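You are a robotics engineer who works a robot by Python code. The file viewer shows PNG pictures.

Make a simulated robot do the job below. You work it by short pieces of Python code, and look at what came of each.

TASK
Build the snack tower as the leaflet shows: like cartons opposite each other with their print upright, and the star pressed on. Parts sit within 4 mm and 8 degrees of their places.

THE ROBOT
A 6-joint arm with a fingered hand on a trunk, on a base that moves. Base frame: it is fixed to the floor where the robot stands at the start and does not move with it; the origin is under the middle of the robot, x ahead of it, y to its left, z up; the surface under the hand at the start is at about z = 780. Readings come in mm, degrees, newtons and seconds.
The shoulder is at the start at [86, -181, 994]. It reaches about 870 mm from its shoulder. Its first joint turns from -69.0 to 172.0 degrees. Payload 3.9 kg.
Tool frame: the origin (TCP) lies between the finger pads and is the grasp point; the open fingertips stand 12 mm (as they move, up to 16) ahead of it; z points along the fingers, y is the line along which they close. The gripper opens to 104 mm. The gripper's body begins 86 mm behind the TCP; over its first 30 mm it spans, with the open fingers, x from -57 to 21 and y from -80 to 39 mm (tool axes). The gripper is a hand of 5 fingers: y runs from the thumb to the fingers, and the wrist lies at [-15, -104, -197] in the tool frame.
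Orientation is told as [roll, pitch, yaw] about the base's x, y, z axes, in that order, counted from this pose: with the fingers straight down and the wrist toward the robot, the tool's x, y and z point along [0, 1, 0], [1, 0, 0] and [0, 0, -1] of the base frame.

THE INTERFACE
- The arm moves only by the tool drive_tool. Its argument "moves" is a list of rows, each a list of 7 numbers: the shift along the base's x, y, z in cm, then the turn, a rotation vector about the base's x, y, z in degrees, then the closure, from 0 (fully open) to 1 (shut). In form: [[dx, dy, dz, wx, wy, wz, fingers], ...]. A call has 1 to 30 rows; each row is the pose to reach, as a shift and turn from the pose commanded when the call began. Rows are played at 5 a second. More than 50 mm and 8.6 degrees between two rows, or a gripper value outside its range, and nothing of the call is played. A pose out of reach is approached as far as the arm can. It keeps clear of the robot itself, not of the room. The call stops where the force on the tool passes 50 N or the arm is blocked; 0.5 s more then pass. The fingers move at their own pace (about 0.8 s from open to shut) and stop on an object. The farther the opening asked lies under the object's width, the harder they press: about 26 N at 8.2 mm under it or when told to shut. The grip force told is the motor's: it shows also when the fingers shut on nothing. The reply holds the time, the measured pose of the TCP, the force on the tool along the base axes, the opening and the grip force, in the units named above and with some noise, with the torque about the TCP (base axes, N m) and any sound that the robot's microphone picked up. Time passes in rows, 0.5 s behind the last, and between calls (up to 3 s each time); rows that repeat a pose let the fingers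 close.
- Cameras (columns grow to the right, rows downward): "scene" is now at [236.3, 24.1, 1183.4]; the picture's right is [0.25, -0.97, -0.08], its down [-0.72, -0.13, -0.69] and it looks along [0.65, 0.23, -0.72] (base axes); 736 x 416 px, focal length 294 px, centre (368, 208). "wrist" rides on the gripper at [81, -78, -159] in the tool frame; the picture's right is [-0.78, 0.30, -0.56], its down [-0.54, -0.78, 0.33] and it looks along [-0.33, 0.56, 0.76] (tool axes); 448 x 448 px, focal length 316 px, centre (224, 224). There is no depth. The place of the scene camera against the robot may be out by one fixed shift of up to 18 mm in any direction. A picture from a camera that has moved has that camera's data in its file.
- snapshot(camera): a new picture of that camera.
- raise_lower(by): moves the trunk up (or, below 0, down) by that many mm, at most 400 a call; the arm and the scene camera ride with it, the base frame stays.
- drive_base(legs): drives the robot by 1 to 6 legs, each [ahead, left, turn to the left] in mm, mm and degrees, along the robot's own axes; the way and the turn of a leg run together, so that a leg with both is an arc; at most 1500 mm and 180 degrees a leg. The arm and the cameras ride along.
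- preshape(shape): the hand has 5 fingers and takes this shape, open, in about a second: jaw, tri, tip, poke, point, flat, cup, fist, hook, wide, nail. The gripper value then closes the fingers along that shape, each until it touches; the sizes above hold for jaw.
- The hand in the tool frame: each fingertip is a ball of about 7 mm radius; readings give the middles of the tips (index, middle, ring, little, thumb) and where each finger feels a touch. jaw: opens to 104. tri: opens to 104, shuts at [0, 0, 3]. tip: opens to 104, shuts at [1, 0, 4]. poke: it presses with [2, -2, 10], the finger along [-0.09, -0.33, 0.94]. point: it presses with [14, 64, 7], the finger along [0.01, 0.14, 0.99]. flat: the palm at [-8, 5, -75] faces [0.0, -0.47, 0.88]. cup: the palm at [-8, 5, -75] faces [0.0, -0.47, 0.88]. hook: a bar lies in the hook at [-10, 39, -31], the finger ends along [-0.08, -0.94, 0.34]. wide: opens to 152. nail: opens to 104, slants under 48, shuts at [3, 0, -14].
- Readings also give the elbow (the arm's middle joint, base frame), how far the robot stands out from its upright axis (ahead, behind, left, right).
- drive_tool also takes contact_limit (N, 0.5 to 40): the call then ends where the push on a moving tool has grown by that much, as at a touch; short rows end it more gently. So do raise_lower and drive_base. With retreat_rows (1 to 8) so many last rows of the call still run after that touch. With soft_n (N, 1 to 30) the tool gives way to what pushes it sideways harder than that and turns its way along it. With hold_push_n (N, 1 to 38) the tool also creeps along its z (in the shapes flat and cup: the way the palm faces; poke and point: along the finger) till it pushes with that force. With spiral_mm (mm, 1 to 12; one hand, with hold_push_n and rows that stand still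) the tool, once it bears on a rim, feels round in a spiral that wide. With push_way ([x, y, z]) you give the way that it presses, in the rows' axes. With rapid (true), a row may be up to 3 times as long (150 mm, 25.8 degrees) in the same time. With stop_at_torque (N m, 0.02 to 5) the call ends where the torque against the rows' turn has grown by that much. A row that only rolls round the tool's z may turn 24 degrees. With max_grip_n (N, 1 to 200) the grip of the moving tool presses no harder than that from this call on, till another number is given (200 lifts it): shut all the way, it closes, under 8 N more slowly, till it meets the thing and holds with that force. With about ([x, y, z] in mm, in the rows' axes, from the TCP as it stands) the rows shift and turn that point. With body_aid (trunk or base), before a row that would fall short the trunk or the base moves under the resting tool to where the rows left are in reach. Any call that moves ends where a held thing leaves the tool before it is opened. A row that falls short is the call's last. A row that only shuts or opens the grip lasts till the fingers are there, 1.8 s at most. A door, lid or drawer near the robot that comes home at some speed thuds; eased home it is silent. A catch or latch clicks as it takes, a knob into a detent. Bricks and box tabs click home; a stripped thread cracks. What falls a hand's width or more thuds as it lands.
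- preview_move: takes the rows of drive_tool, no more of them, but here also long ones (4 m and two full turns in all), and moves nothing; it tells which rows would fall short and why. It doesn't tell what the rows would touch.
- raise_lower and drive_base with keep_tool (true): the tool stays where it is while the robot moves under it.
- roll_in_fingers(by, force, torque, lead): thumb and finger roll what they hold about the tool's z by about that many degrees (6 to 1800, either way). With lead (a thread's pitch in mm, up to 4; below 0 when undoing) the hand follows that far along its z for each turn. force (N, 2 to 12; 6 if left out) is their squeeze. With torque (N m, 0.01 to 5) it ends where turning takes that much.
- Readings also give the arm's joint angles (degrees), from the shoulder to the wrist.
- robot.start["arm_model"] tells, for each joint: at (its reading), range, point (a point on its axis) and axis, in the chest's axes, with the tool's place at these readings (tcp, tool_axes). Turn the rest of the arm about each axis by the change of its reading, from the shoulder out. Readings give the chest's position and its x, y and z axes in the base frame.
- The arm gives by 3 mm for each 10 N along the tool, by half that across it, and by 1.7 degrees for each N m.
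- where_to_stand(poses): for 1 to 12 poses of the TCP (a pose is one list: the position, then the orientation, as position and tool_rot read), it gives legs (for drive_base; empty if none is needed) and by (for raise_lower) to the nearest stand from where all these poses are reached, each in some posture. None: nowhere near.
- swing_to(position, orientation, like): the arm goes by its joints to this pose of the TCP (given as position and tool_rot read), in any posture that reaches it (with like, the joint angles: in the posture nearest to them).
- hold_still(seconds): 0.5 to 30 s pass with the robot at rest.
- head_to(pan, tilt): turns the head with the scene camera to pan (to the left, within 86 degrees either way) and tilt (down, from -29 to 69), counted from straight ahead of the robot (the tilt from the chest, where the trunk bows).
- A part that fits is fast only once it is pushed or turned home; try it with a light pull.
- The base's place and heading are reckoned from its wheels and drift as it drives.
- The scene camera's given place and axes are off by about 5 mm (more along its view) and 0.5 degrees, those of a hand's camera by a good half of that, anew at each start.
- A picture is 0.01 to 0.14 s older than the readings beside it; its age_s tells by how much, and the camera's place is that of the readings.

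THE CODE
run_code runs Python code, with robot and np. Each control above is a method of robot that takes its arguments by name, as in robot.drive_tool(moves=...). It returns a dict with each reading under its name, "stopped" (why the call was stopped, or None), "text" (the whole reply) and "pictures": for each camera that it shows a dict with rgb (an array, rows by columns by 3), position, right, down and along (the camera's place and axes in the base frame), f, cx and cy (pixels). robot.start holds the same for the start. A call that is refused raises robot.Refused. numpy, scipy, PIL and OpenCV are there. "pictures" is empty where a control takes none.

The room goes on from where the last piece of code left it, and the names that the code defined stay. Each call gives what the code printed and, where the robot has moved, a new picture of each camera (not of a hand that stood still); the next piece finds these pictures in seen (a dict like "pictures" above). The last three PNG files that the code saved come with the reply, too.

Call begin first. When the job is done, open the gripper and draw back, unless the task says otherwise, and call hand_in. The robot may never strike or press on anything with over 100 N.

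Request:
begin()

```text
The code runs in /workdir/runs/start0.
t: 0.0
position: [473.7, -332.0, 937.3]
tool_rot: [0.1, -0.1, 0.1]
contact_force: [0.5, 0.0, 0.5]
moment: [0.0, 0.01, -0.01]
finger_gap: 103.5
grip_force: 0.0
shape: jaw
fingertips: [[5.9, 58.7, 3.5], [-11.1, 58.7, 4.4], [-27.6, 59.6, 0.5], [-42.9, 56.6, -19.7], [-0.4, -58.5, 1.7]]
joint angles: [58.2, 57.1, 0.0, 135.2, 68.4, -115.8, 41.3]
elbow: [226.3, -460.0, 881.0]
trunk travel left (down, up): [-120.0, 337.0]
robot x, y, heading: [-1.2, -3.2, 0.0]
stands out: [550.0, 284.0, 284.0, 543.0]
chest position: [48.9, -2.6, 1004.9]
chest axes: [[0.9559, 0.001, -0.2936], [0.0, 1.0, 0.0034], [0.2936, -0.0033, 0.9559]]
head pan, tilt: [14.9, 30.0]
at 0 s; pictures: scene, wrist
```

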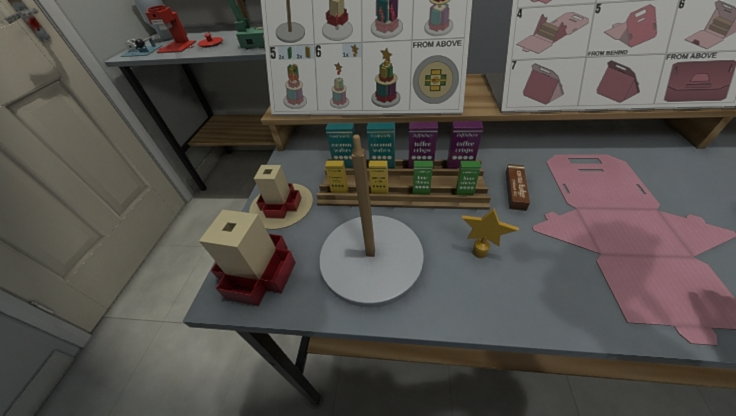

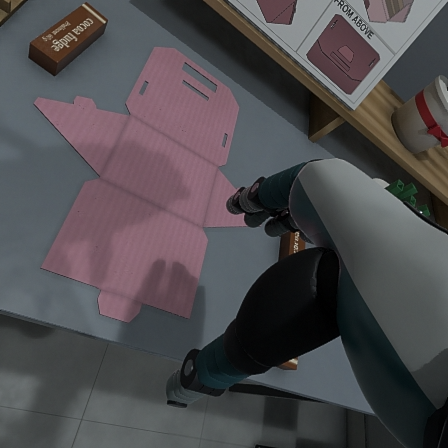

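```python
import numpy as np, cv2, json
from PIL import Image
print({k:v for k,v in robot.start.items() if k not in ('pictures','text')})
def save(p,name,scale=2,crop=None):
    im=Image.fromarray(p['rgb'])
    if crop: im=im.crop(crop)
    im=im.resize((int(im.width*scale),int(im.height*scale)),Image.LANCZOS)
    im.save(name)
P0=robot.start['pictures']['scene']
save(P0,'s0.png',3,(170,100,560,330))
r=robot.head_to(pan=15,tilt=0)
print(r['text'])
r=robot.snapshot(camera='scene')
P1=r['pictures']['scene']
save(P1,'s1.png',2)
```

```text
{'stopped': None, 't': 0.0, 'position': [473.7, -332.0, 937.3], 'tool_rot': [0.1, -0.1, 0.1], 'contact_force': [0.5, 0.0, 0.5], 'moment': [0.0, 0.01, -0.01], 'finger_gap': 103.5, 'grip_force': 0.0, 'shape': 'jaw', 'fingertips': [[5.9, 58.7, 3.5], [-11.1, 58.7, 4.4], [-27.6, 59.6, 0.5], [-42.9, 56.6, -19.7], [-0.4, -58.5, 1.7]], 'joint angles': [58.2, 57.1, 0.0, 135.2, 68.4, -115.8, 41.3], 'elbow': [226.3, -460.0, 881.0], 'trunk travel left (down, up)': [-120.0, 337.0], 'robot x, y, heading': [-1.2, -3.2, 0.0], 'stands out': [550.0, 284.0, 284.0, 543.0], 'chest position': [48.9, -2.6, 1004.9], 'chest axes': [[0.9559, 0.001, -0.2936], [0.0, 1.0, 0.0034], [0.2936, -0.0033, 0.9559]], 'head pan, tilt': [14.9, 30.0], 'arm_model': {'at': [58.24, 57.14, 0.0, 135.16, 68.45, -115.81, 41.31], 'range': [[-66.0, 170.0], [-23.0, 147.0], [0.0, 0.0], [2.0, 144.0], [-164.0, 164.0], [-115.0, 115.0], [-172.0, 172.0]], 'point': [[37.1, -108.2, 0.9], [37.1, -177.9, 1.1], [82.9, -261.4, -26.9], [205.4, -456.3, -66.7], [230.3, -415.9, 23.0], [262.9, -338.9, 221.2], [307.5, -339.1, 189.1]], 'axis': [[-0.001, -1.0, 0.0033], [-0.5242, -0.0023, -0.8516], [0.0, 0.0, 0.0], [-0.7159, -0.5404, 0.4421], [0.0426, 0.5982, 0.8002], [0.3852, -0.7488, 0.5393], [0.8114, -0.0036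, -0.5845]], 'slides': [False, False, False, False, False, False, False], 'tcp': [421.1, -324.8, 63.7], 'tool_axes': [[0.0008, 1.0, -0.005], [0.9551, 0.0007, 0.2962], [0.2962, -0.005, -0.9551]]}}
t: 1.4
position: [474.1, -332.4, 937.3]
tool_rot: [0.2, -0.1, 0.1]
contact_force: [-0.9, -0.1, -0.1]
moment: [0.01, -0.01, -0.01]
finger_gap: 103.5
grip_force: 0.1
shape: jaw
fingertips: [[5.9, 58.7, 3.5], [-11.1, 58.7, 4.4], [-27.6, 59.6, 0.5], [-42.9, 56.6, -19.7], [-0.4, -58.5, 1.7]]
joint angles: [58.3, 57.1, 0.0, 135.0, 68.4, -115.8, 41.2]
elbow: [226.3, -460.0, 881.0]
trunk travel left (down, up): [-120.0, 337.0]
robot x, y, heading: [-1.2, -3.2, 0.0]
stands out: [550.0, 284.0, 284.0, 543.0]
chest position: [48.9, -2.6, 1004.9]
chest axes: [[0.9559, 0.001, -0.2936], [0.0, 1.0, 0.0034], [0.2936, -0.0033, 0.9559]]
head pan, tilt: [14.9, 0.0]
at 1 s; pictures: scene, wrist, s0.png, s1.png
```

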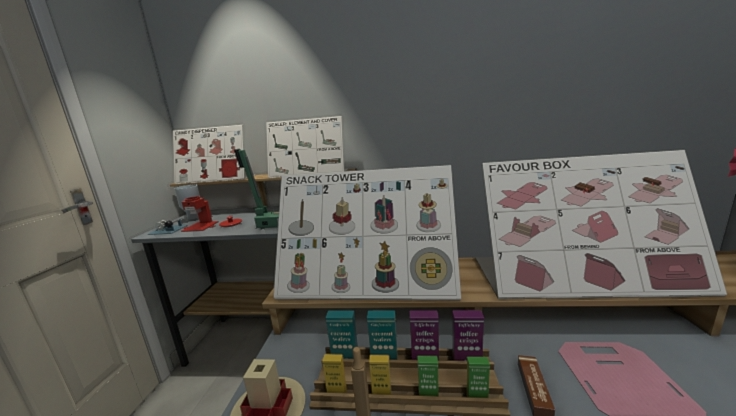

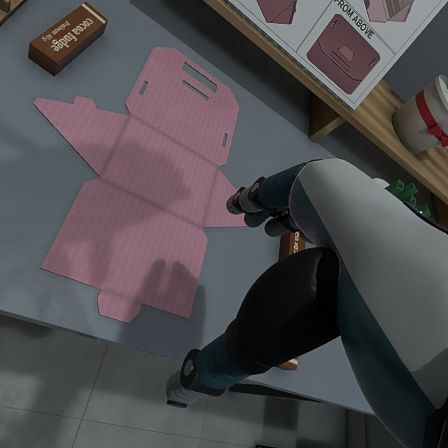

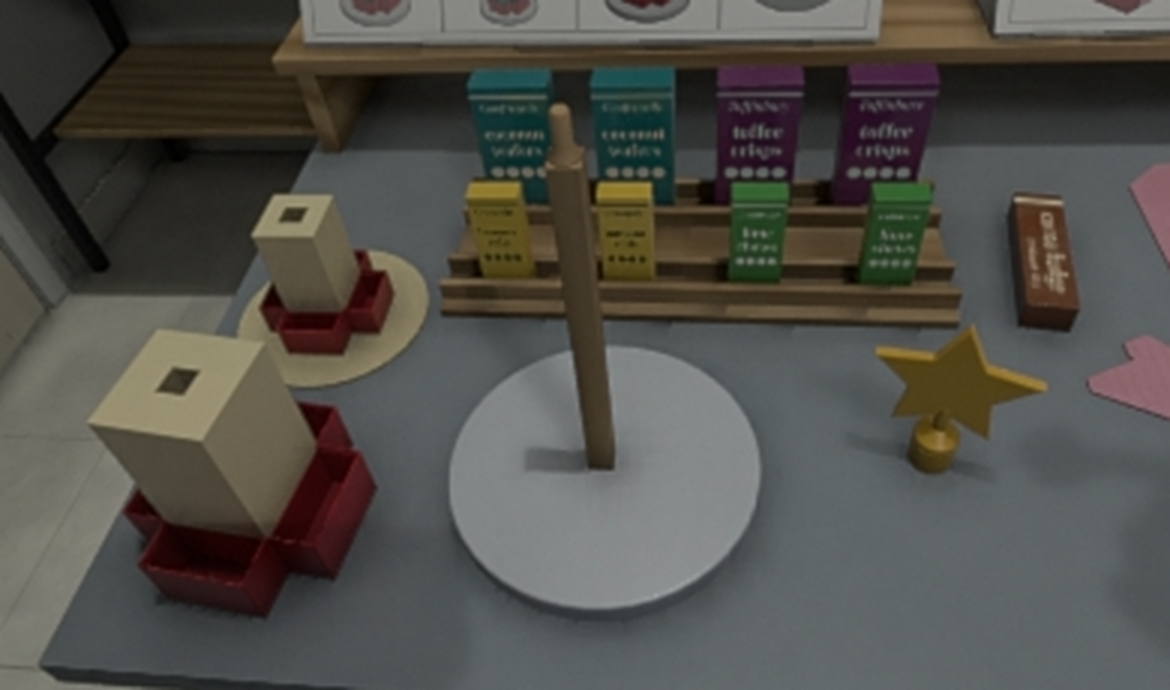

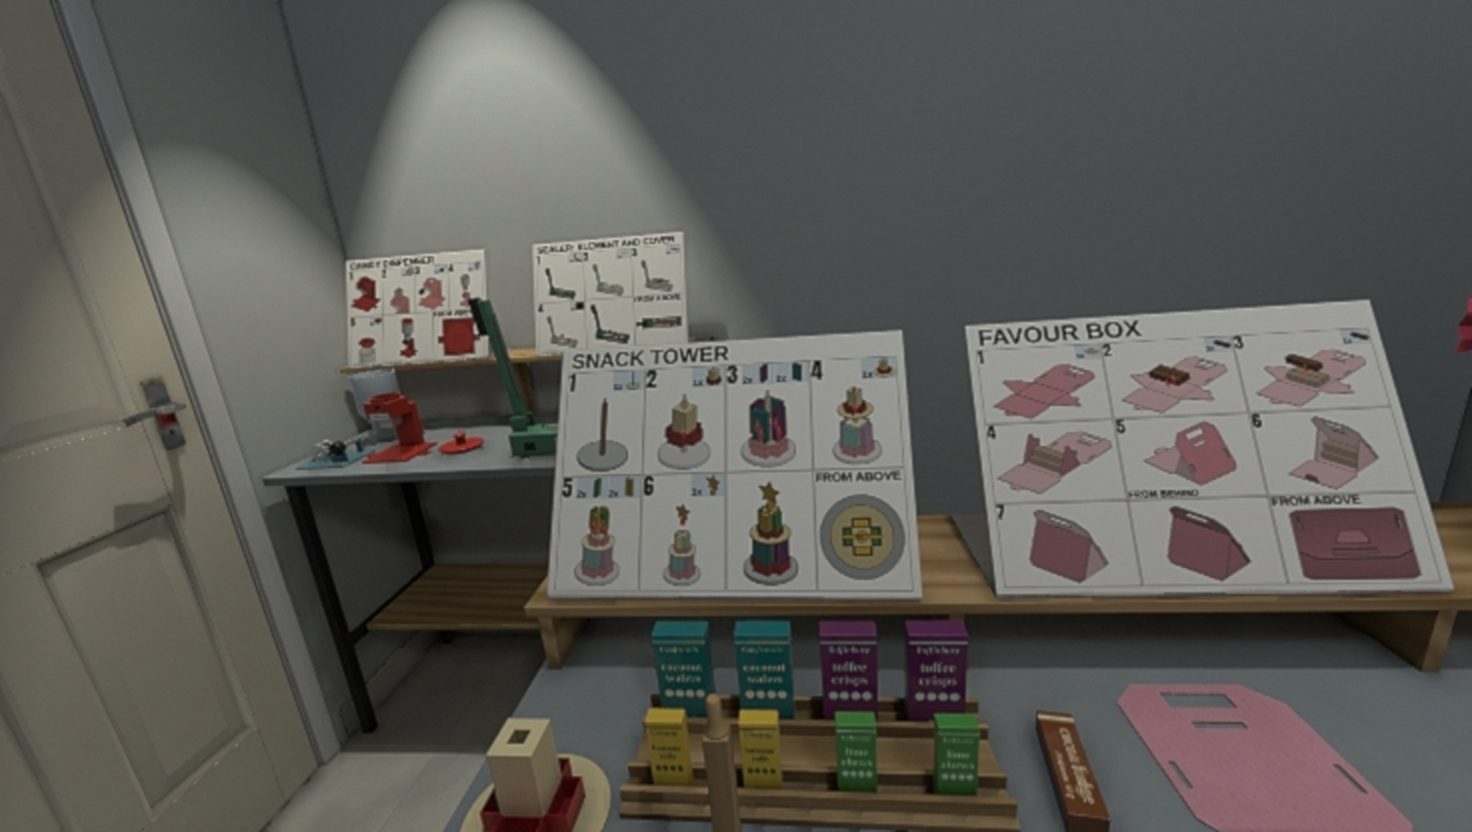

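```python
from scipy.spatial.transform import Rotation as Rot
def ray(p,u,v):
    d=np.array(p['along'])+np.array(p['right'])*(u-p['cx'])/p['f']+np.array(p['down'])*(v-p['cy'])/p['f']
    return np.array(p['position'],float),d/np.linalg.norm(d)
def onz(p,u,v,z=780):
    o,d=ray(p,u,v); return o+d*(z-o[2])/d[2]
def proj(p,X):
    X=np.atleast_2d(np.array(X,float))-np.array(p['position'])
    z=X@np.array(p['along'])
    return np.stack([p['cx']+p['f']*(X@np.array(p['right']))/z,p['cy']+p['f']*(X@np.array(p['down']))/z],1)
def tri(obs):
    A=np.zeros((3,3));b=np.zeros(3)
    for p,u,v in obs:
        o,d=ray(p,u,v);M=np.eye(3)-np.outer(d,d);A+=M;b+=M@o
    X=np.linalg.solve(A,b)
    return X,[np.round(proj(p,X)[0]-[u,v],1) for p,u,v in obs]
np.set_printoptions(precision=1,suppress=True)
print({k:v for k,v in P0.items() if k!='rgb'})
for n,(u,v,z) in dict(base=(371,256,790),big=(255,275,780),small=(280,205,780),star=(481,253,780),rackL=(317,205,780),rackR=(490,208,780),tabcorner=(185,323,780),tabedge=(730,361,780),shelfleg=(281,150,780),fudge=(518,207,780)).items():
    print(n,onz(P0,u,v,z))
save(P1,'s1.png',6,(265,160,470,305))
```

```text
{'position': array([ 236.3,   24.1, 1183.4]), 'right': array([ 0.2, -1. , -0.1]), 'down': array([-0.7, -0.1, -0.7]), 'along': array([ 0.7,  0.2, -0.7]), 'f': 294.4, 'cx': 368.0, 'cy': 208.0, 'age_s': 0.039}
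base [489.8 116.  790. ]
big [424.1 293.9 780. ]
small [577.9 324.6 780. ]
star [536.1 -53.1 780. ]
rackL [590.9 250.6 780. ]
rackR [639.2 -69.  780. ]
tabcorner [330.4 356.7 780. ]
tabedge [ 436.4 -328.2  780. ]
shelfleg [751.5 407.2 780. ]
fudge [ 650.2 -116.9  780. ]
at 1 s; pictures: s1.png
```

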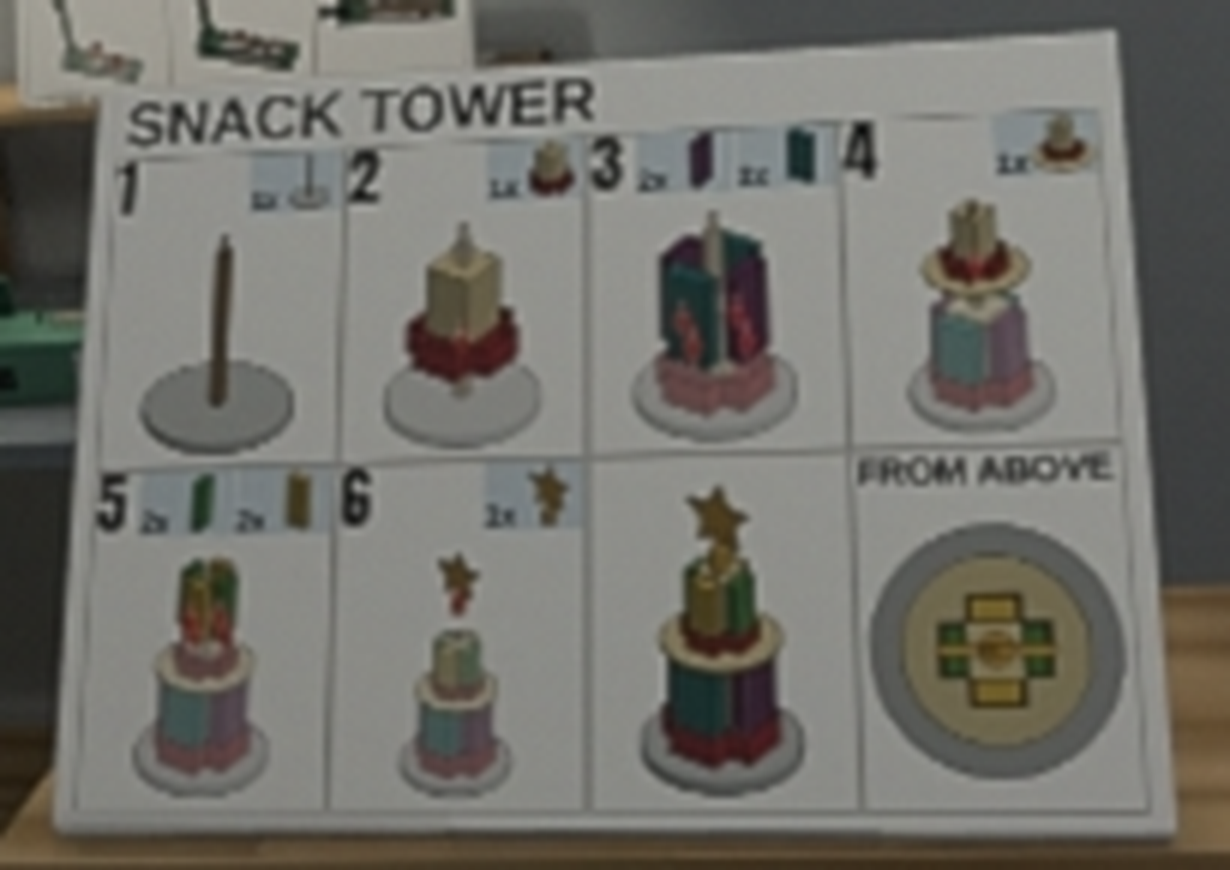

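```python
import time
AM=robot.start['arm_model']
JAT=np.array(AM['at']);JP=np.array(AM['point']);JA=np.array(AM['axis']);JR=np.array(AM['range'])
T0=np.eye(4);T0[:3,:3]=np.array(AM['tool_axes']).T;T0[:3,3]=AM['tcp']
R0=np.array([[0,1,0],[1,0,0],[0,0,-1.]]).T
def rpy2R(rpy): return Rot.from_euler('xyz',rpy,degrees=True).as_matrix()@R0
def R2rpy(R): return Rot.from_matrix(R@R0.T).as_euler('xyz',degrees=True)
def chestT(r):
    T=np.eye(4);T[:3,:3]=np.array(r['chest axes']).T;T[:3,3]=r['chest position'];return T
def fk(q,C,pts=False):
    T=np.eye(4);L=[]
    for i in range(7):
        L.append((C@T@np.append(JP[i],1))[:3])
        if i==2: continue
        R=Rot.from_rotvec(JA[i]/np.linalg.norm(JA[i])*np.radians(q[i]-JAT[i])).as_matrix()
        M=np.eye(4);M[:3,:3]=R;M[:3,3]=JP[i]-R@JP[i];T=T@M
    if pts: return C@T@T0,np.array(L)
    return C@T@T0
print(fk(JAT,chestT(robot.start),True))
r=robot.raise_lower(by=200);print(r['text'])
r=robot.head_to(pan=15,tilt=45)
r=robot.snapshot(camera='scene');P2=r['pictures']['scene'];print(r.keys())
print(fk(r['joint angles'],chestT(r)) if 'joint angles' in r else None)
```

```text
(array([[  -0. ,    1. ,    0. ,  470.1],
       [   1. ,    0. ,   -0. , -327.2],
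       [  -0. ,    0. ,   -1. ,  941.1],
       [   0. ,    0. ,    0. ,    1. ]]), array([[  84.6, -110.8,  994.5],
       [  84.7, -180.5,  994.5],
       [ 120.2, -263.8,  954. ],
       [ 225.7, -458.5,  879.3],
       [ 275.8, -418.3,  957.9],
       [ 365.2, -342. , 1138. ],
       [ 398.4, -342. , 1094.2]]))
t: 4.2
position: [417.5, -331.7, 1241.7]
tool_rot: [0.4, -13.1, -0.1]
contact_force: [0.1, 0.0, 0.3]
moment: [-0.02, 0.0, 0.02]
finger_gap: 103.5
grip_force: 0.1
shape: jaw
fingertips: [[5.9, 58.7, 3.5], [-11.1, 58.7, 4.4], [-27.6, 59.6, 0.5], [-42.9, 56.6, -19.7], [-0.4, -58.5, 1.7]]
joint angles: [56.7, 55.9, 0.0, 134.5, 66.9, -116.0, 40.4]
elbow: [192.1, -455.7, 1126.7]
trunk travel left (down, up): [-320.0, 137.0]
robot x, y, heading: [-1.2, -3.2, 0.0]
stands out: [489.0, 284.0, 284.0, 540.0]
chest position: [-15.2, -4.5, 1215.2]
chest axes: [[0.9986, 0.0002, -0.0521], [0.0, 1.0, 0.0036], [0.0521, -0.0035, 0.9986]]
head pan, tilt: [14.9, 0.0]
the hand was carried 56.0 mm aside
dict_keys(['stopped', 'text', 'taken', 'pictures'])
None
at 6 s; pictures: scene, wrist
```

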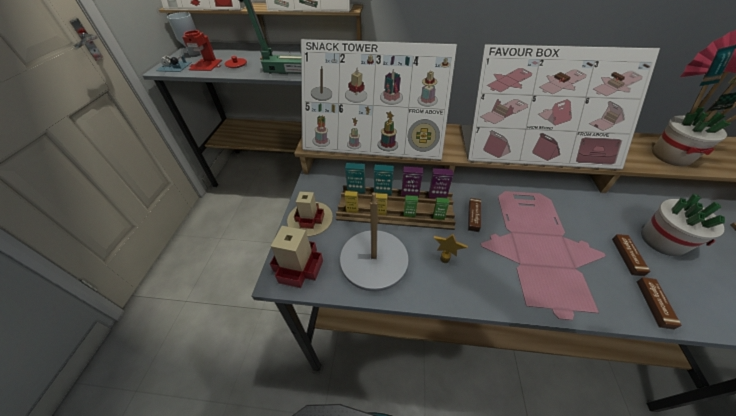

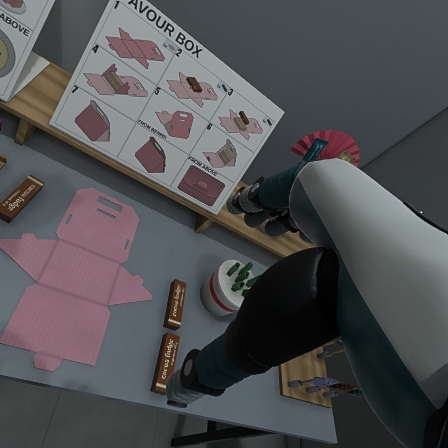

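```python
from scipy.optimize import least_squares
save(P2,'s2.png',5,(255,150,490,300))
print('posttop',tri([(P0,357,135.5),(P1,356.5,348),(P2,373,192)]))
print('big hole',tri([(P0,229.3,227),(P2,289,233.5)]))
print('small hole',tri([(P0,267.7,171.7),(P1,260,368.5),(P2,305,195.5)]))
IDX=[0,1,3,4,5,6]
def ik(pos,R,C,q0=None,n=12,rs=np.random.RandomState(0)):
    sols=[]
    def res(x):
        q=np.zeros(7);q[IDX]=x;T=fk(q,C)
        return np.concatenate([(T[:3,3]-pos),200*Rot.from_matrix(T[:3,:3]@R.T).as_rotvec()])
    lo,hi=JR[IDX,0],JR[IDX,1]
    starts=[np.clip(np.array(q0)[IDX],lo+.1,hi-.1)] if q0 is not None else [rs.uniform(lo,hi) for _ in range(n)]
    for s in starts:
        o=least_squares(res,s,bounds=(lo,hi),max_nfev=40,xtol=1e-4,ftol=1e-4)
        if o.cost<2:
            q=np.zeros(7);q[IDX]=o.x
            if not any(np.abs(q-a).max()<3 for a in sols): sols.append(q)
    return sols
last=robot.hold_still(seconds=0.5)
C=chestT(last)
t=time.time()
for yaw in [0,90,180,-90]:
    print(yaw,ik(np.array([480,-150,900.]),rpy2R([0,0,yaw]),C))
print(time.time()-t)
```

```text
posttop (array([509.1, 122.5, 999.3]), [array([-0.7,  0.5]), array([-0.5,  0.1]), array([ 0.6, -0.3])])
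big hole (array([442.7, 302.1, 883.7]), [array([ 0.9, -2.9]), array([-0.6,  1.8])])
small hole (array([594.9, 334. , 850.7]), [array([ 0.5, -0.4]), array([-0.1, -0.5]), array([-0.2,  0.5])])
0 [array([ 19.5, -20.6,   0. , 116.2, -19.3, -94.3,  -9. ])]
90 [array([  36.1,   16.9,    0. ,   80. , -124.7,  110.6,  102.4])]
180 []
-90 []
3.6113617420196533
at 6 s; pictures: scene, wrist, s2.png
```

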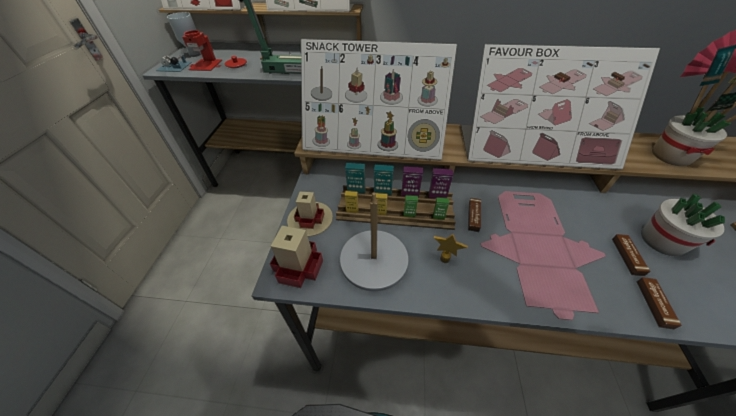

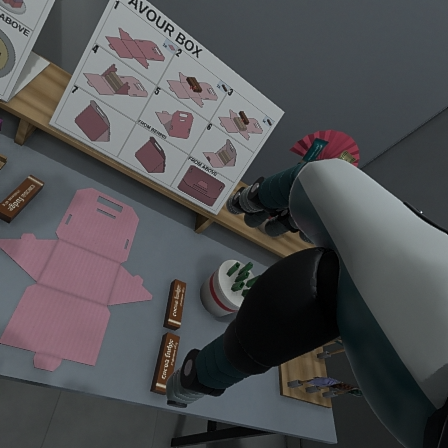

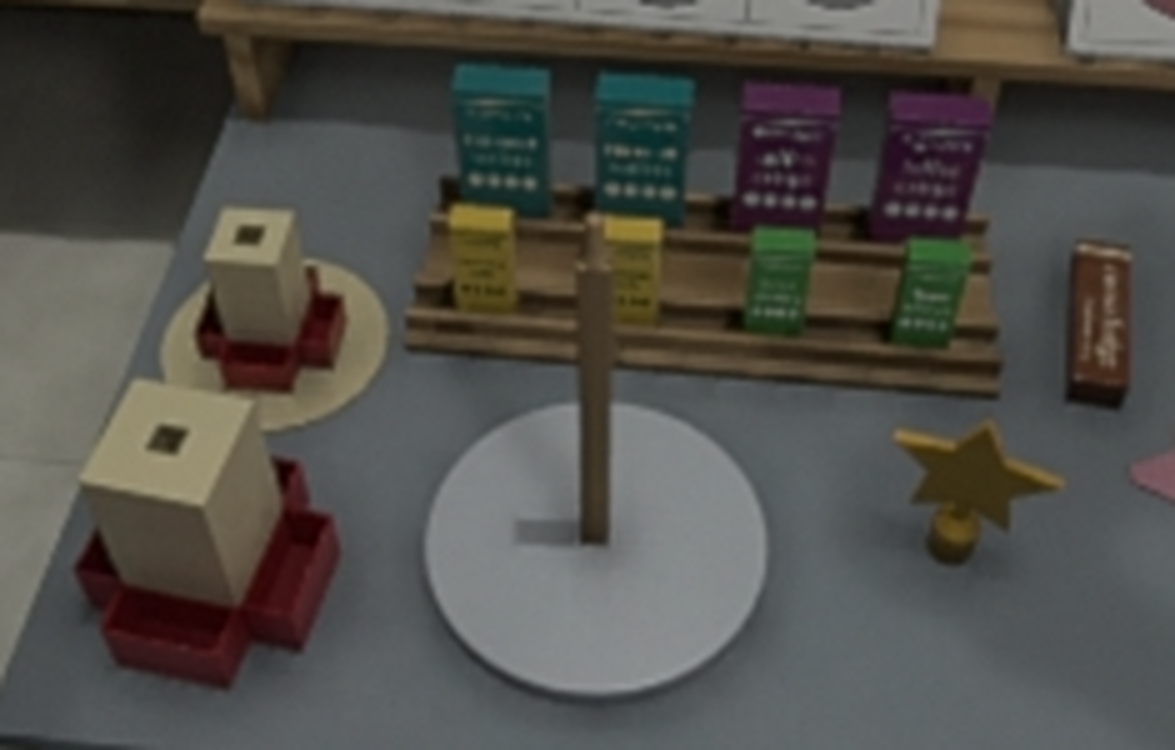

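```python
JAn=np.array([a/np.linalg.norm(a) if np.linalg.norm(a)>0 else a for a in JA])
def fkb(Q):
    # Q: N x 6 degrees; chest frame
    N=len(Q);R=np.tile(np.eye(3),(N,1,1));t=np.zeros((N,3));ax=[];pt=[]
    for k,i in enumerate(IDX):
        ax.append(R@JAn[i]);pt.append(R@JP[i]+t)
        Ri=Rot.from_rotvec(np.radians(Q[:,k]-JAT[i])[:,None]*JAn[i]).as_matrix()
        ti=JP[i]-Ri@JP[i]
        t=t+np.einsum('nij,nj->ni',R,ti);R=R@Ri
    return R@T0[:3,:3],t+R@T0[:3,3],np.stack(ax,1),np.stack(pt,1)
LO,HI=JR[IDX,0],JR[IDX,1]
def ik(pos,R,C,q0=None,n=40,it=30,seed=0):
    Ci=np.linalg.inv(C);p=Ci[:3,:3]@np.array(pos,float)+Ci[:3,3];Rt=Ci[:3,:3]@R
    Q=np.random.RandomState(seed).uniform(LO,HI,(n,6)) if q0 is None else np.array(q0,float)[IDX][None].copy()
    for k in range(it):
        Rc,pc,ax,pt=fkb(Q)
        e=np.concatenate([p-pc,200*Rot.from_matrix(Rt@Rc.transpose(0,2,1)).as_rotvec()],1)
        if q0 is not None and np.abs(e).max()<0.05: break
        J=np.concatenate([np.cross(ax,pc[:,None]-pt),200*ax],2).transpose(0,2,1)
        lam=(30 if k<10 else 3)**2
        d=np.degrees(np.linalg.solve(J.transpose(0,2,1)@J+lam*np.eye(6),np.einsum('nij,ni->nj',J,e)[...,None])[...,0])
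        d*=np.minimum(1,35/np.maximum(1e-9,np.abs(d).max(1)))[:,None]
        Q=Q+d
    Q=(Q+180)%360-180
    ok=np.linalg.norm(e,axis=1)<1
    sols=[]
    for x in Q[ok]:
        q=np.zeros(7);q[IDX]=x
        if not any(np.abs(q-a).max()<3 for a in sols): sols.append(q)
    sols.sort(key=lambda q:-margin(q))
    return sols
def margin(q): 
    x=np.array(q)[IDX];return min((x-LO).min(),(HI-x).min())
def chest_at(z,x=0,y=0,h=0):
    pitch=np.interp(z,[885,1005,1215,1352],[25,17,3,0]);cx=np.interp(z,[885,1005,1215,1352],[80,50,-14,-25])
    T=np.eye(4);T[:3,:3]=Rot.from_euler('y',pitch,degrees=True).as_matrix();T[:3,3]=[cx,0,z]
    B=np.eye(4);B[:3,:3]=Rot.from_euler('z',h,degrees=True).as_matrix();B[:3,3]=[x,y,0]
    return B@T
def Rz(a): return Rot.from_euler('z',a,degrees=True).as_matrix()
def Rx(a): return Rot.from_euler('x',a,degrees=True).as_matrix()
def Ry(a): return Rot.from_euler('y',a,degrees=True).as_matrix()
t=time.time()
yaws=list(range(-180,180,30))
print('            ',yaws)
for z in [1005,1110,1215,1350]:
  for X in [400,500,600]:
    for Y in [-300,-100,100]:
        row=[]
        for yaw in yaws:
            s=ik([X,Y,890],rpy2R([0,0,yaw]),chest_at(z),n=24,it=22)
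            row.append(int(margin(s[0])) if s else -99)
        print(z,X,Y,' '.join('%4d'%a for a in row))
print(time.time()-t)
```

```text
[-180, -150, -120, -90, -60, -30, 0, 30, 60, 90, 120, 150]
1005 400 -300   -1   -9  -15  -15   -7   10  -99  -99  -99   39   22    9
1005 400 -100  -50  -30  -22  -37 -102 -134  -32   -8    1   -5  -16  -28
1005 400 100  -57  -46  -42  -88  -99  -99  -99  -99 -117  -30  -34  -43
1005 500 -300  -11  -16  -20  -19  -15    4   19   16   25   15    4   -3
1005 500 -100  -60  -46  -26  -15  -22  -10  -13  -13   -9  -15  -22  -29
1005 500 100  -37  -43  -35  -32  -43  -99 -107  -27  -12  -14  -19  -28
1005 600 -300  -17  -21  -21  -11   -5   -5    0   10    6    0   -6  -12
1005 600 -100  -34  -35  -27  -13   -8   -8   -1   -1   -1   -8  -19  -27
1005 600 100  -99  -99  -99  -19  -20  -23  -16   -7    2    1   -2  -99
1110 400 -300   -3  -11  -17  -14   -4    9 -127 -122  -98   34   17    5
1110 400 -100  -54  -34  -18  -33 -106  -64  -15   -7    1   -8  -18  -28
1110 400 100  -40  -35  -38  -58  -93  -99  -99 -109  -29  -16  -24  -35
1110 500 -300  -12  -18  -21   -8   -1    6   14   25   21   11    1   -6
1110 500 -100  -46  -37  -22  -12  -14   -7  -12    4    3   -6  -19  -30
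1110 500 100  -23  -25  -22  -28  -38  -49  -49  -18   -8   -2  -10  -18
1110 600 -300  -99  -12  -10    0    8   11   12   23   13    0   -8  -99
1110 600 -100  -99  -99  -14   -3    1    6    0    9   11    2   -6  -99
1110 600 100  -99  -99  -99  -99  -16  -18  -12   -9    0    9    0  -99
1215 400 -300   -8  -15  -16    0   10   13   23   15   38   14    8    0
1215 400 -100  -39  -27  -12  -21  -25   -6  -15    6   16    2  -14  -29
1215 400 100  -24  -23  -26  -37  -54  -83 -110  -37  -15   -1   -9  -19
1215 500 -300  -15  -19   -9    4   15   20   24   26   24    5   -6  -11
1215 500 -100  -25  -21  -10   -2   -2    7   -5   10   18    6   -7  -17
1215 500 100  -99  -99  -99  -17  -26  -30  -22   -7   -4    6    5    5
1215 600 -300  -99  -99    8   14   21   26   30   33   26  -99  -99  -99
1215 600 -100  -99  -99  -99    2    7   10    3   11   23   17  -99  -99
1215 600 100  -99  -99  -99  -99   -7  -10   -5  -11    3   11  -99  -99
1350 400 -300  -16  -11    1   17   20   28   29   32   42   20    2   -9
1350 400 -100  -17  -10   -6   -4   -4    6   -6   10   28   18    2  -10
1350 400 100  -11   -4  -11  -22  -28  -33  -23   -9   -5    3    3   -5
1350 500 -300  -99    6    9   19   20   26   35   43   37   21  -99  -99
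1350 500 -100  -99  -99    0    4    5   12    1   10   25   23   13  -99
1350 500 100  -99  -99  -99  -99  -14  -15   -8  -11    0    9    0  -99
1350 600 -300  -99  -99  -99   17   21   25   32   37  -43  -99  -99  -99
1350 600 -100  -99  -99  -99  -99   10   10    7   14   25  -99  -99  -99
1350 600 100  -99  -99  -99  -99  -99   -3    0   -5   11  -99  -99  -99
16.308314085006714
at 6 s; pictures: none, as the robot has not moved
```

```python
r=robot.head_to(pan=70,tilt=60)
r=robot.snapshot(camera='scene');P3=r['pictures']['scene']
print({k:v for k,v in P3.items() if k!='rgb'})
```

```text
{'position': array([  40. ,   68.1, 1388.4]), 'right': array([ 0.9, -0.3, -0.1]), 'down': array([-0.3, -0.8, -0.5]), 'along': array([ 0.1,  0.5, -0.9]), 'f': 294.4, 'cx': 368.0, 'cy': 208.0, 'age_s': 0.052}
at 8 s; pictures: scene, wrist
```

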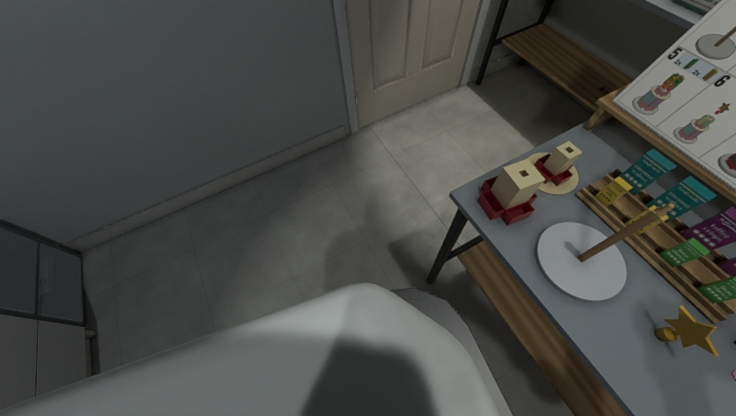

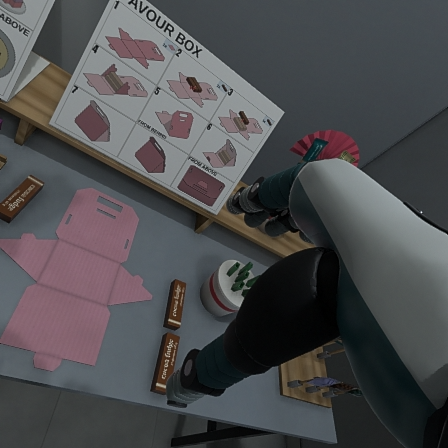

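```python
print(onz(P3,350,135,0),onz(P3,80,250,0),onz(P3,430,283,0),onz(P3,450,193,780),onz(P3,615,415,780))
r=robot.drive_base(legs=[[0,0,8.8],[0,320,0],[35,0,0]]);print(r['text'])
r=robot.head_to(pan=-25,tilt=45)
r=robot.snapshot(camera='scene');P4=r['pictures']['scene']
```

```text
[ 313.8 1358.7    0. ] [-1264.7  1142.5     0. ] [372.9 336.3   0. ] [324.9 364.6 780. ] [ 372.9 -117.8  780. ]
t: 11.8
position: [452.1, 56.9, 1242.5]
tool_rot: [0.3, -13.1, 8.9]
contact_force: [-0.2, -0.8, 0.3]
moment: [0.05, 0.02, -0.04]
finger_gap: 103.8
grip_force: 0.0
shape: jaw
fingertips: [[5.9, 58.7, 3.5], [-11.1, 58.7, 4.4], [-27.6, 59.6, 0.5], [-42.9, 56.6, -19.7], [-0.4, -58.5, 1.7]]
joint angles: [56.8, 55.6, 0.0, 134.5, 66.7, -116.0, 40.2]
elbow: [246.5, -99.3, 1128.6]
trunk travel left (down, up): [-320.0, 137.0]
robot x, y, heading: [-11.7, 316.0, 8.7]
stands out: [491.0, 313.0, 294.0, 539.0]
chest position: [-25.4, 314.7, 1214.8]
chest axes: [[0.9869, 0.1526, -0.0531], [-0.1527, 0.9883, 0.0033], [0.0529, 0.0049, 0.9986]]
head pan, tilt: [70.1, 60.0]
at 14 s; pictures: scene, wrist
```

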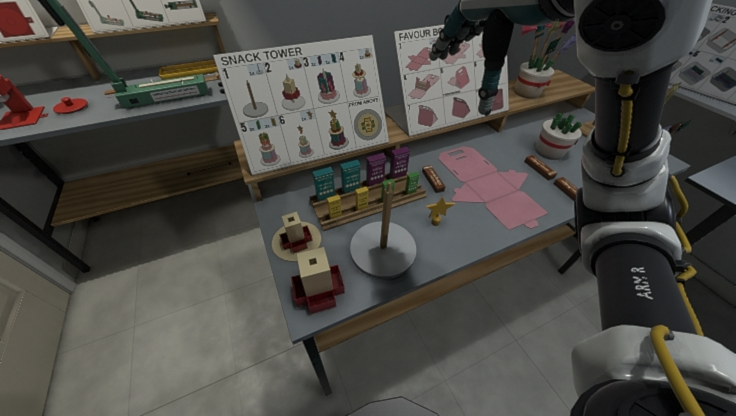

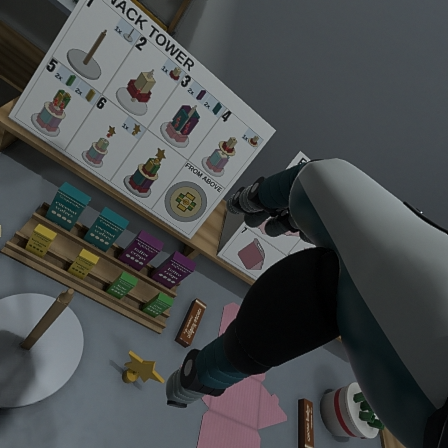

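```python
S={}
def upd(r):
    if 'position' in r: S['r']=r
    return r
def cur():
    r=S['r'];return np.array(r['position'],float),rpy2R(r['tool_rot'])
def brief(r):
    return {k:r.get(k) for k in ['stopped','position','tool_rot','contact_force','moment','finger_gap','grip_force','joint angles']}
upd(robot.hold_still(seconds=0.5))
W=robot.snapshot(camera='wrist')['pictures']['wrist']
p,R=cur()
CAMp=R.T@(W['position']-p);CAMR=R.T@np.stack([W['right'],W['down'],W['along']],1)
print(np.round(CAMp,2).tolist(),np.round(CAMR,4).tolist(),W['f'],W['cx'],W['cy'])
S['g']=0.0
def path(p0,Ra,p1,Rb,step=25,astep=6):
    rv=Rot.from_matrix(Rb@Ra.T).as_rotvec()
    n=int(max(1,np.ceil(np.linalg.norm(p1-p0)/step),np.ceil(np.degrees(np.linalg.norm(rv))/astep)))
    return [(p0+(p1-p0)*k/n,Rot.from_rotvec(rv*k/n).as_matrix()@Ra) for k in range(1,n+1)]
def check(wps,q=None,C=None,start=None,verbose=True):
    q=np.array(S['r']['joint angles']) if q is None else q
    C=chestT(S['r']) if C is None else C
    p0,Ra=cur() if start is None else start
    out=[]
    for p1,Rb in wps:
        m=999;dq=0
        for pp,RR in path(p0,Ra,np.array(p1,float),Rb):
            s=ik(pp,RR,C,q0=q)
            if not s:
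                if verbose: print('  no ik at',pp,R2rpy(RR))
                return None
            dq=max(dq,np.abs(s[0]-q).max());q=s[0];m=min(m,margin(q))
        if verbose: print('  ',np.array(p1),R2rpy(Rb),'q',q,'minmargin %.0f maxdq %.0f'%(m,dq))
        out.append((q,m,dq));p0,Ra=np.array(p1,float),Rb
    return out
def rows_for(poses,g,p0,Ra):
    return [list(map(float,np.concatenate([(pp-p0)/10,np.degrees(Rot.from_matrix(RR@Ra.T).as_rotvec()),[g]]))) for pp,RR in poses]
def go(p1,Rb=None,g=None,step=25,astep=6,hold=0,quiet=False,**kw):
    if g is not None: S['g']=g
    p0,Ra=cur();Rb=Ra if Rb is None else Rb
    ps=path(p0,Ra,np.array(p1,float),Rb,step,astep);ps+= [ps[-1]]*hold
    while ps:
        ch,ps=ps[:30],ps[30:]
        r=upd(robot.drive_tool(moves=rows_for(ch,S['g'],p0,Ra),**kw));p0,Ra=ch[-1]
        if r['stopped']: break
    p,R=cur()
    if not quiet or r['stopped']: print('go:',r['stopped'],'p',p,'err',p-p1,'rot',np.array(r['tool_rot']),'aerr',np.degrees(Rot.from_matrix(R@Rb.T).as_rotvec()),'F',r['contact_force'],'gap',r['finger_gap'],r['grip_force'],'q',np.round(r['joint angles']))
    return r
def viewpose(target,campos,roll,pix=(150,170)):
    # camera at campos sees target at pixel pix; roll about the sight line
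    d=np.array(target,float)-campos;d/=np.linalg.norm(d)
    c=np.array([(pix[0]-224)/316,(pix[1]-224)/316,1]);c/=np.linalg.norm(c);ct=CAMR@c
    Ra=Rot.align_vectors([d,[0,0,-1.]],[ct,[0,0,1.]],weights=[1e4,1])[0].as_matrix()
    R=Rot.from_rotvec(d*np.radians(roll)).as_matrix()@Ra
    return np.array(campos)-R@CAMp,R
PW={}
def snap(name,cam='wrist'):
    upd(robot.hold_still(seconds=0.5))
    p=dict(robot.snapshot(camera=cam)['pictures'][cam]);p['tp'],p['tR']=cur();p['q']=S['r']['joint angles'];PW[name]=p;return p
HD=8.8
print(tri([(P1,284,173),(P2,302,40),(P4,212,58)]),tri([(P1,451,165.5),(P2,456,44),(P4,369,37)]),tri([(P1,274,298),(P2,302,151),(P4,251,174)]),tri([(P1,460.5,299),(P2,442,159),(P4,389,137)]))
```

```text
[80.1, -77.64, -158.51] [[-0.7751, -0.535, -0.3361], [0.2955, -0.7772, 0.5554], [-0.5583, 0.3313, 0.7606]] 316.5 224.0 224.0
(array([ 934.4,  438. , 1118.4]), [array([-1.3,  3.7]), array([-0.4, -1.2]), array([ 1. , -3.2])]) (array([ 994.2,   17.5, 1115.3]), [array([-1.3,  2.3]), array([-0.1, -0.2]), array([ 1. , -2.1])]) (array([779.1, 420.3, 855.5]), [array([-0.6,  1.2]), array([ 0.3, -1.8]), array([0.4, 1. ])]) (array([828.8,  -3.4, 864.6]), [array([ 0.3, -1.7]), array([ 0.1, -1.7]), array([0.3, 2.7])])
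at 14 s; pictures: scene, wrist
```

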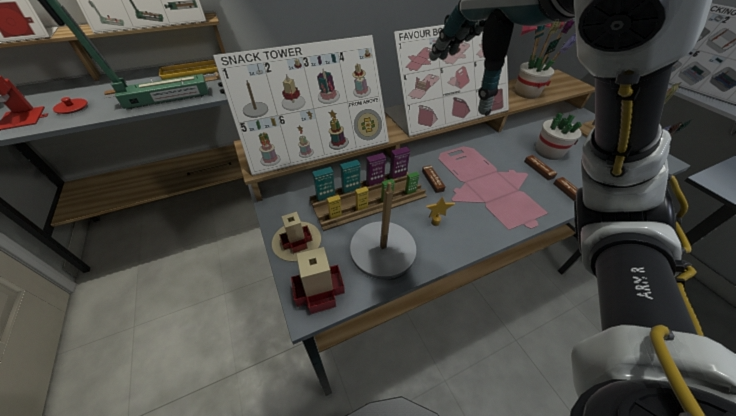

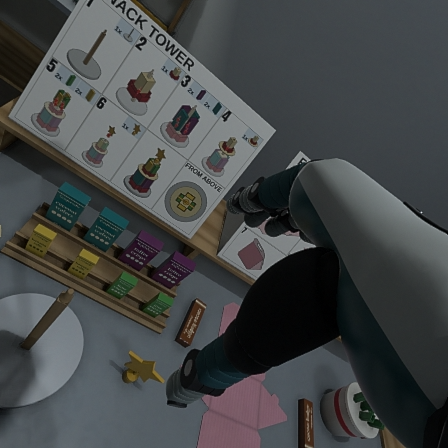

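```python
C=chestT(S['r'])
tg=np.array([880,130,965.]);cp=tg+310*np.array([-0.78,-0.12,0.62])
for roll in range(-60,61,20):
    p,R=viewpose(tg,cp,roll,pix=(130,150))
    s=ik(p,R,C)
    print(roll,p,R2rpy(R),[(np.round(a),int(margin(a))) for a in s[:1]])
```

```text
-60 [ 815.    46.2 1092.9] [-43.1   2.4  51. ] [(array([ 80.,  12.,   0.,  34.,  12., -60., -70.]), 32)]
-40 [ 799.9   30.  1070.8] [-30.4  -6.8  38.1] [(array([ 76.,  15.,   0.,  40.,  15., -62., -51.]), 37)]
-20 [ 781.4   23.8 1046.3] [-15.6 -12.7  23.2] [(array([ 70.,  18.,   0.,  48.,  18., -65., -31.]), 40)]
0 [ 761.7   28.4 1022.4] [  0.4 -14.4   6.9] [(array([ 62.,  20.,   0.,  57.,  20., -67., -10.]), 42)]
20 [ 743.2   43.3 1002. ] [ 16.3 -11.7  -9.1] [(array([ 55.,  21.,   0.,  66.,  21., -68.,  13.]), 43)]
40 [728.1  66.6 987.5] [ 30.7  -5.  -23.6] [(array([ 48.,  20.,   0.,  74.,  21., -69.,  36.]), 43)]
60 [718.2  95.5 980.7] [ 42.9   4.8 -36.1] [(array([ 43.,  18.,   0.,  80.,  19., -70.,  58.]), 41)]
at 14 s; pictures: none, as the robot has not moved
```

```python
cp=tg+330*np.array([-0.78,-0.12,0.62])
p,R=viewpose(tg,cp,-20,pix=(130,150))
check([(p,R)])
go(p,R)
W=snap('L1');save(W,'w.png',3)
```

```text
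[ 765.8   21.4 1058.7] [-15.6 -12.7  23.2] q [ 66.5  19.    0.   56.4  18.7 -69.8 -29.3] minmargin -0 maxdq 9
go: None p [ 766.8   24.1 1059.9] err [1.  2.7 1.2] rot [-15.5 -12.7  23.2] aerr [0.1 0.  0.1] F [0.7, 0.3, 0.3] gap 103.8 0.0 q [ 66.  19.   0.  59.  18. -71. -28.]
at 19 s; pictures: scene, wrist, w.png
```

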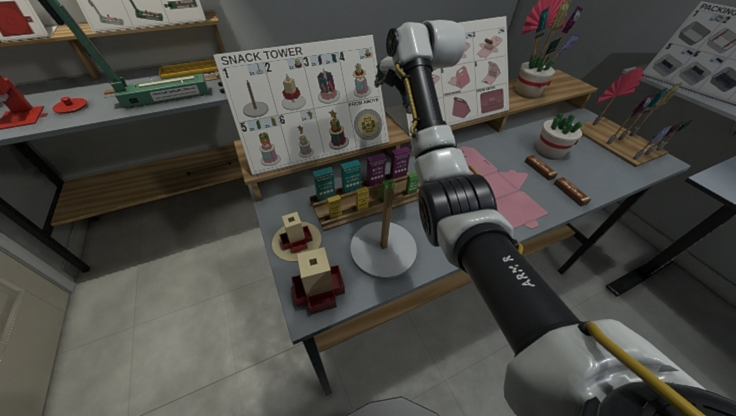

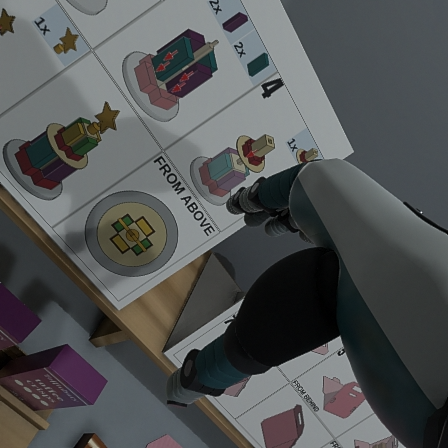

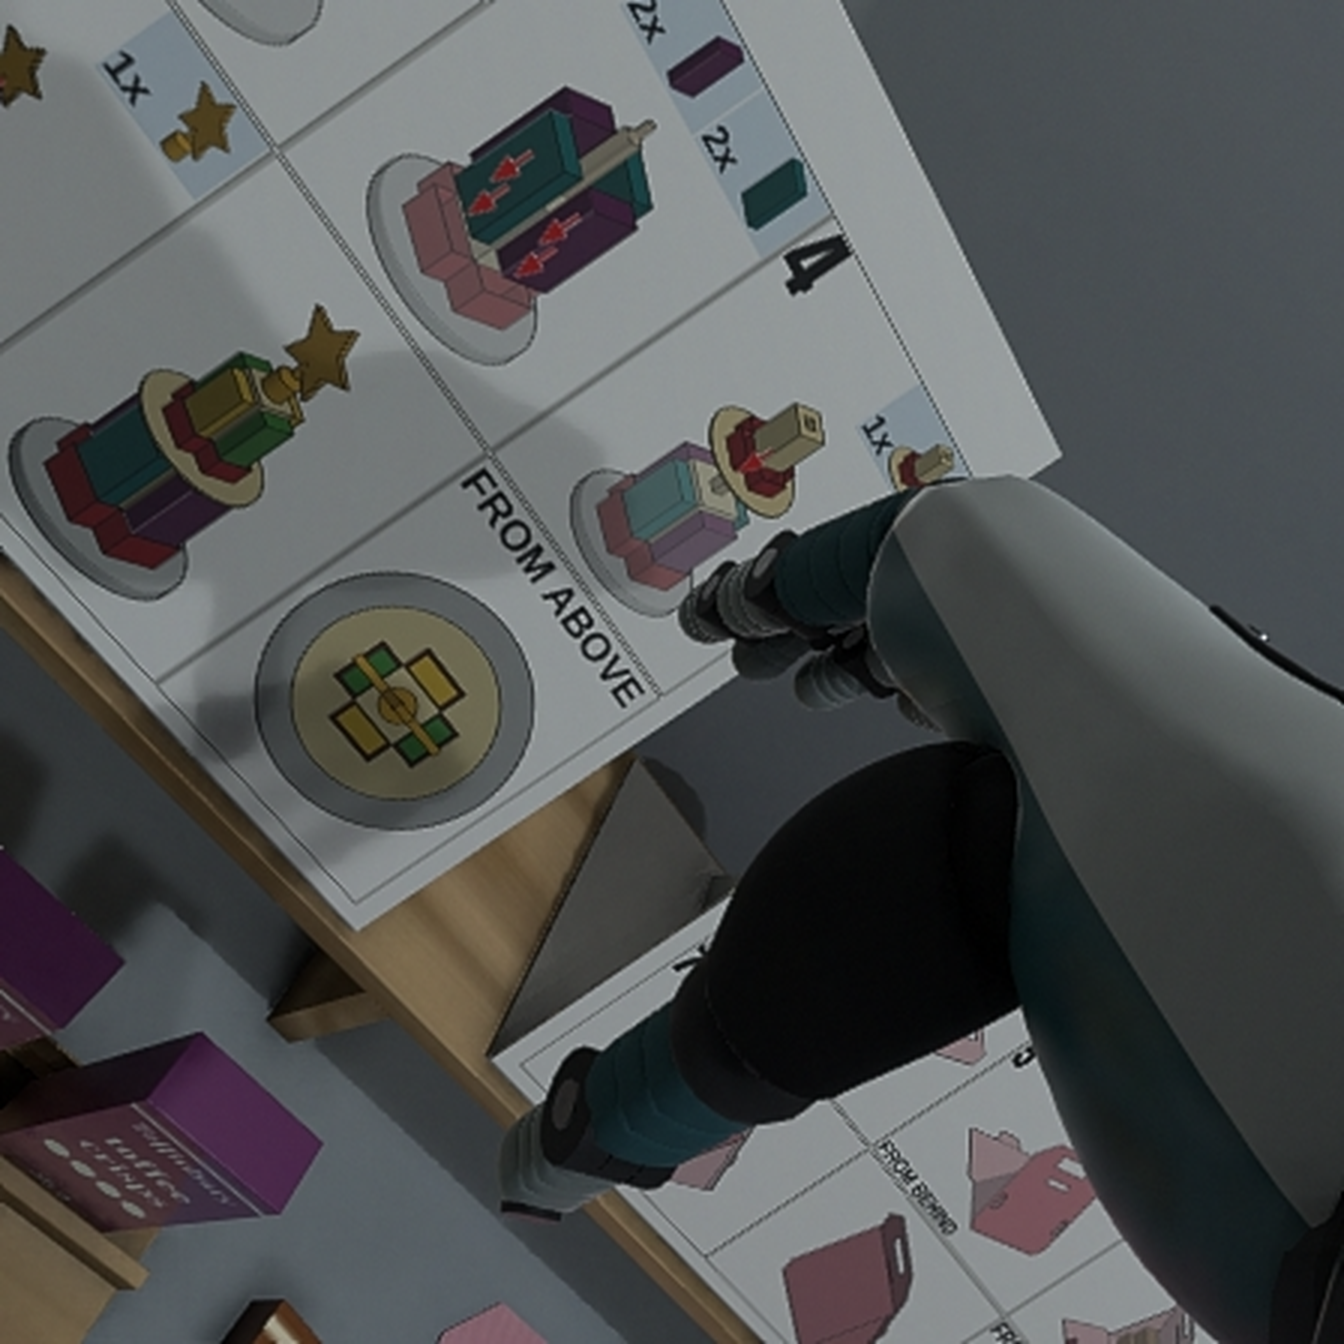

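```python
def seg(a,b,n,r): return [np.append(np.array(a,float)+(np.array(b,float)-a)*k/(n-1),r) for k in range(n)]
HAND=[]
for x,tip in zip([10,-8,-28,-46],[[6,59,3],[-11,59,4],[-28,60,0],[-43,57,-19]]):
    HAND+=seg([x,25,-90],[tip[0],62,-42],4,11)+seg([tip[0],62,-42],tip,4,10)
HAND+=seg([0,-60,-105],[0,-58,-50],4,17)+seg([0,-58,-50],[0,-60,2],4,11)
for x in [0,-36]: HAND+=seg([x,15,-100],[x-2,-65,-150],5,26)
HAND+=seg([-15,-65,-150],[-15,-104,-197],3,42)+[np.array([81,-78,-159,30.]),np.array([45,-85,-165,22.])]
HAND=np.array(HAND)
def armspheres(q,C,p,R):
    T,L=fk(q,C,True)
    A=np.array(seg(L[3],L[4],3,62)+seg(L[4],L[5],6,50)+seg(L[5],L[6],2,55)+seg(L[6],p+R@np.array([-15,-104,-197.]),3,48)+seg(L[1],L[3],6,60))
    H=np.c_[HAND[:,:3]@R.T+p,HAND[:,3]]
    return A,H
OBS={'post':([505,120],12,1003),'big':([437,298],45,885),'small':([590,330],28,858),'star':([545,-50],42,875)}
def clear(SP):
    out={}
    for k,(c,r,top) in OBS.items():
        dr=np.maximum(0,np.linalg.norm(SP[:,:2]-c,axis=1)-r);dz=np.maximum(0,SP[:,2]-top)
        out[k]=(np.hypot(dr,dz)-SP[:,3]).min()
    out['table']=np.where(SP[:,:2]@[.988,.153]>381-SP[:,3],SP[:,2]-780-SP[:,3],999).min()
    xt=SP[:,:2]@[.988,.153]
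    out['leaflet']=(((815+(SP[:,2]-860)*0.62)-xt)*0.85-SP[:,3]).min()
    return out
def check(wps,q=None,C=None,start=None,verbose=True):
    q=np.array(S['r']['joint angles']) if q is None else q
    C=chestT(S['r']) if C is None else C
    p0,Ra=cur() if start is None else start
    out=[]
    for p1,Rb in wps:
        m=999;dq=0;ca={};ch={}
        for k,(pp,RR) in enumerate(path(p0,Ra,np.array(p1,float),Rb)):
            s=ik(pp,RR,C,q0=q)
            if not s:
                if verbose: print('  no ik at',pp,R2rpy(RR))
                return None
            dq=max(dq,np.abs(s[0]-q).max());q=s[0];m=min(m,margin(q))
            A,H=armspheres(q,C,pp,RR)
            for d,X in((ca,A),(ch,H)):
                for kk,v in clear(X).items(): d[kk]=min(d.get(kk,999),v)
        a=min(ca,key=ca.get);h=min(ch,key=ch.get)
        if verbose: print('  ',np.round(p1),np.round(R2rpy(Rb)),'q',np.round(q),'marg %.0f dq %.0f arm %s %.0f hand %s %.0f'%(m,dq,a,ca[a],h,ch[h]))
        out.append((q,m,dq,ca[a],ch[h]));p0,Ra=np.array(p1,float),Rb
    return out
def bestview(tg,cp,pix=(130,200),rolls=range(-180,180,15),show=True):
    C=chestT(S['r']);res=[]
    for roll in rolls:
        p,R=viewpose(tg,np.array(cp,float),roll,pix)
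        s=[a for a in ik(p,R,C,n=16,it=22) if margin(a)>3]
        for a in s:
            A,H=armspheres(a,C,p,R);c=min(min(clear(A).values()),min(clear(H).values()))
            if c>25: res.append((p,R,a,c))
    if show:
        for p,R,a,c in res: print('   ',np.round(p),np.round(R2rpy(R)),np.round(a),'m %.0f c %.0f'%(margin(a),c))
    return res
print('back');_=bestview([640,110,820],[770,130,1100],pix=(130,250))
print('top');_=bestview([505,150,800],[505,130,1200])
```

```text
back
top
    [ 465.   81. 1017.] [  7.  31. -20.] [ -29.  135.    0.   96.  -46.   46. -143.] m 12 c 29
    [ 452.   93. 1017.] [  7.  32. -35.] [ -26.  135.    0.  101.  -51.   46. -121.] m 12 c 29
    [ 442.  109. 1018.] [  6.  32. -51.] [ -25.  137.    0.  105.  -54.   45. -101.] m 10 c 31
    [ 436.  126. 1019.] [  5.  33. -66.] [-25. 141.   0. 109. -54.  45. -82.] m 6 c 34
at 19 s; pictures: none, as the robot has not moved
```

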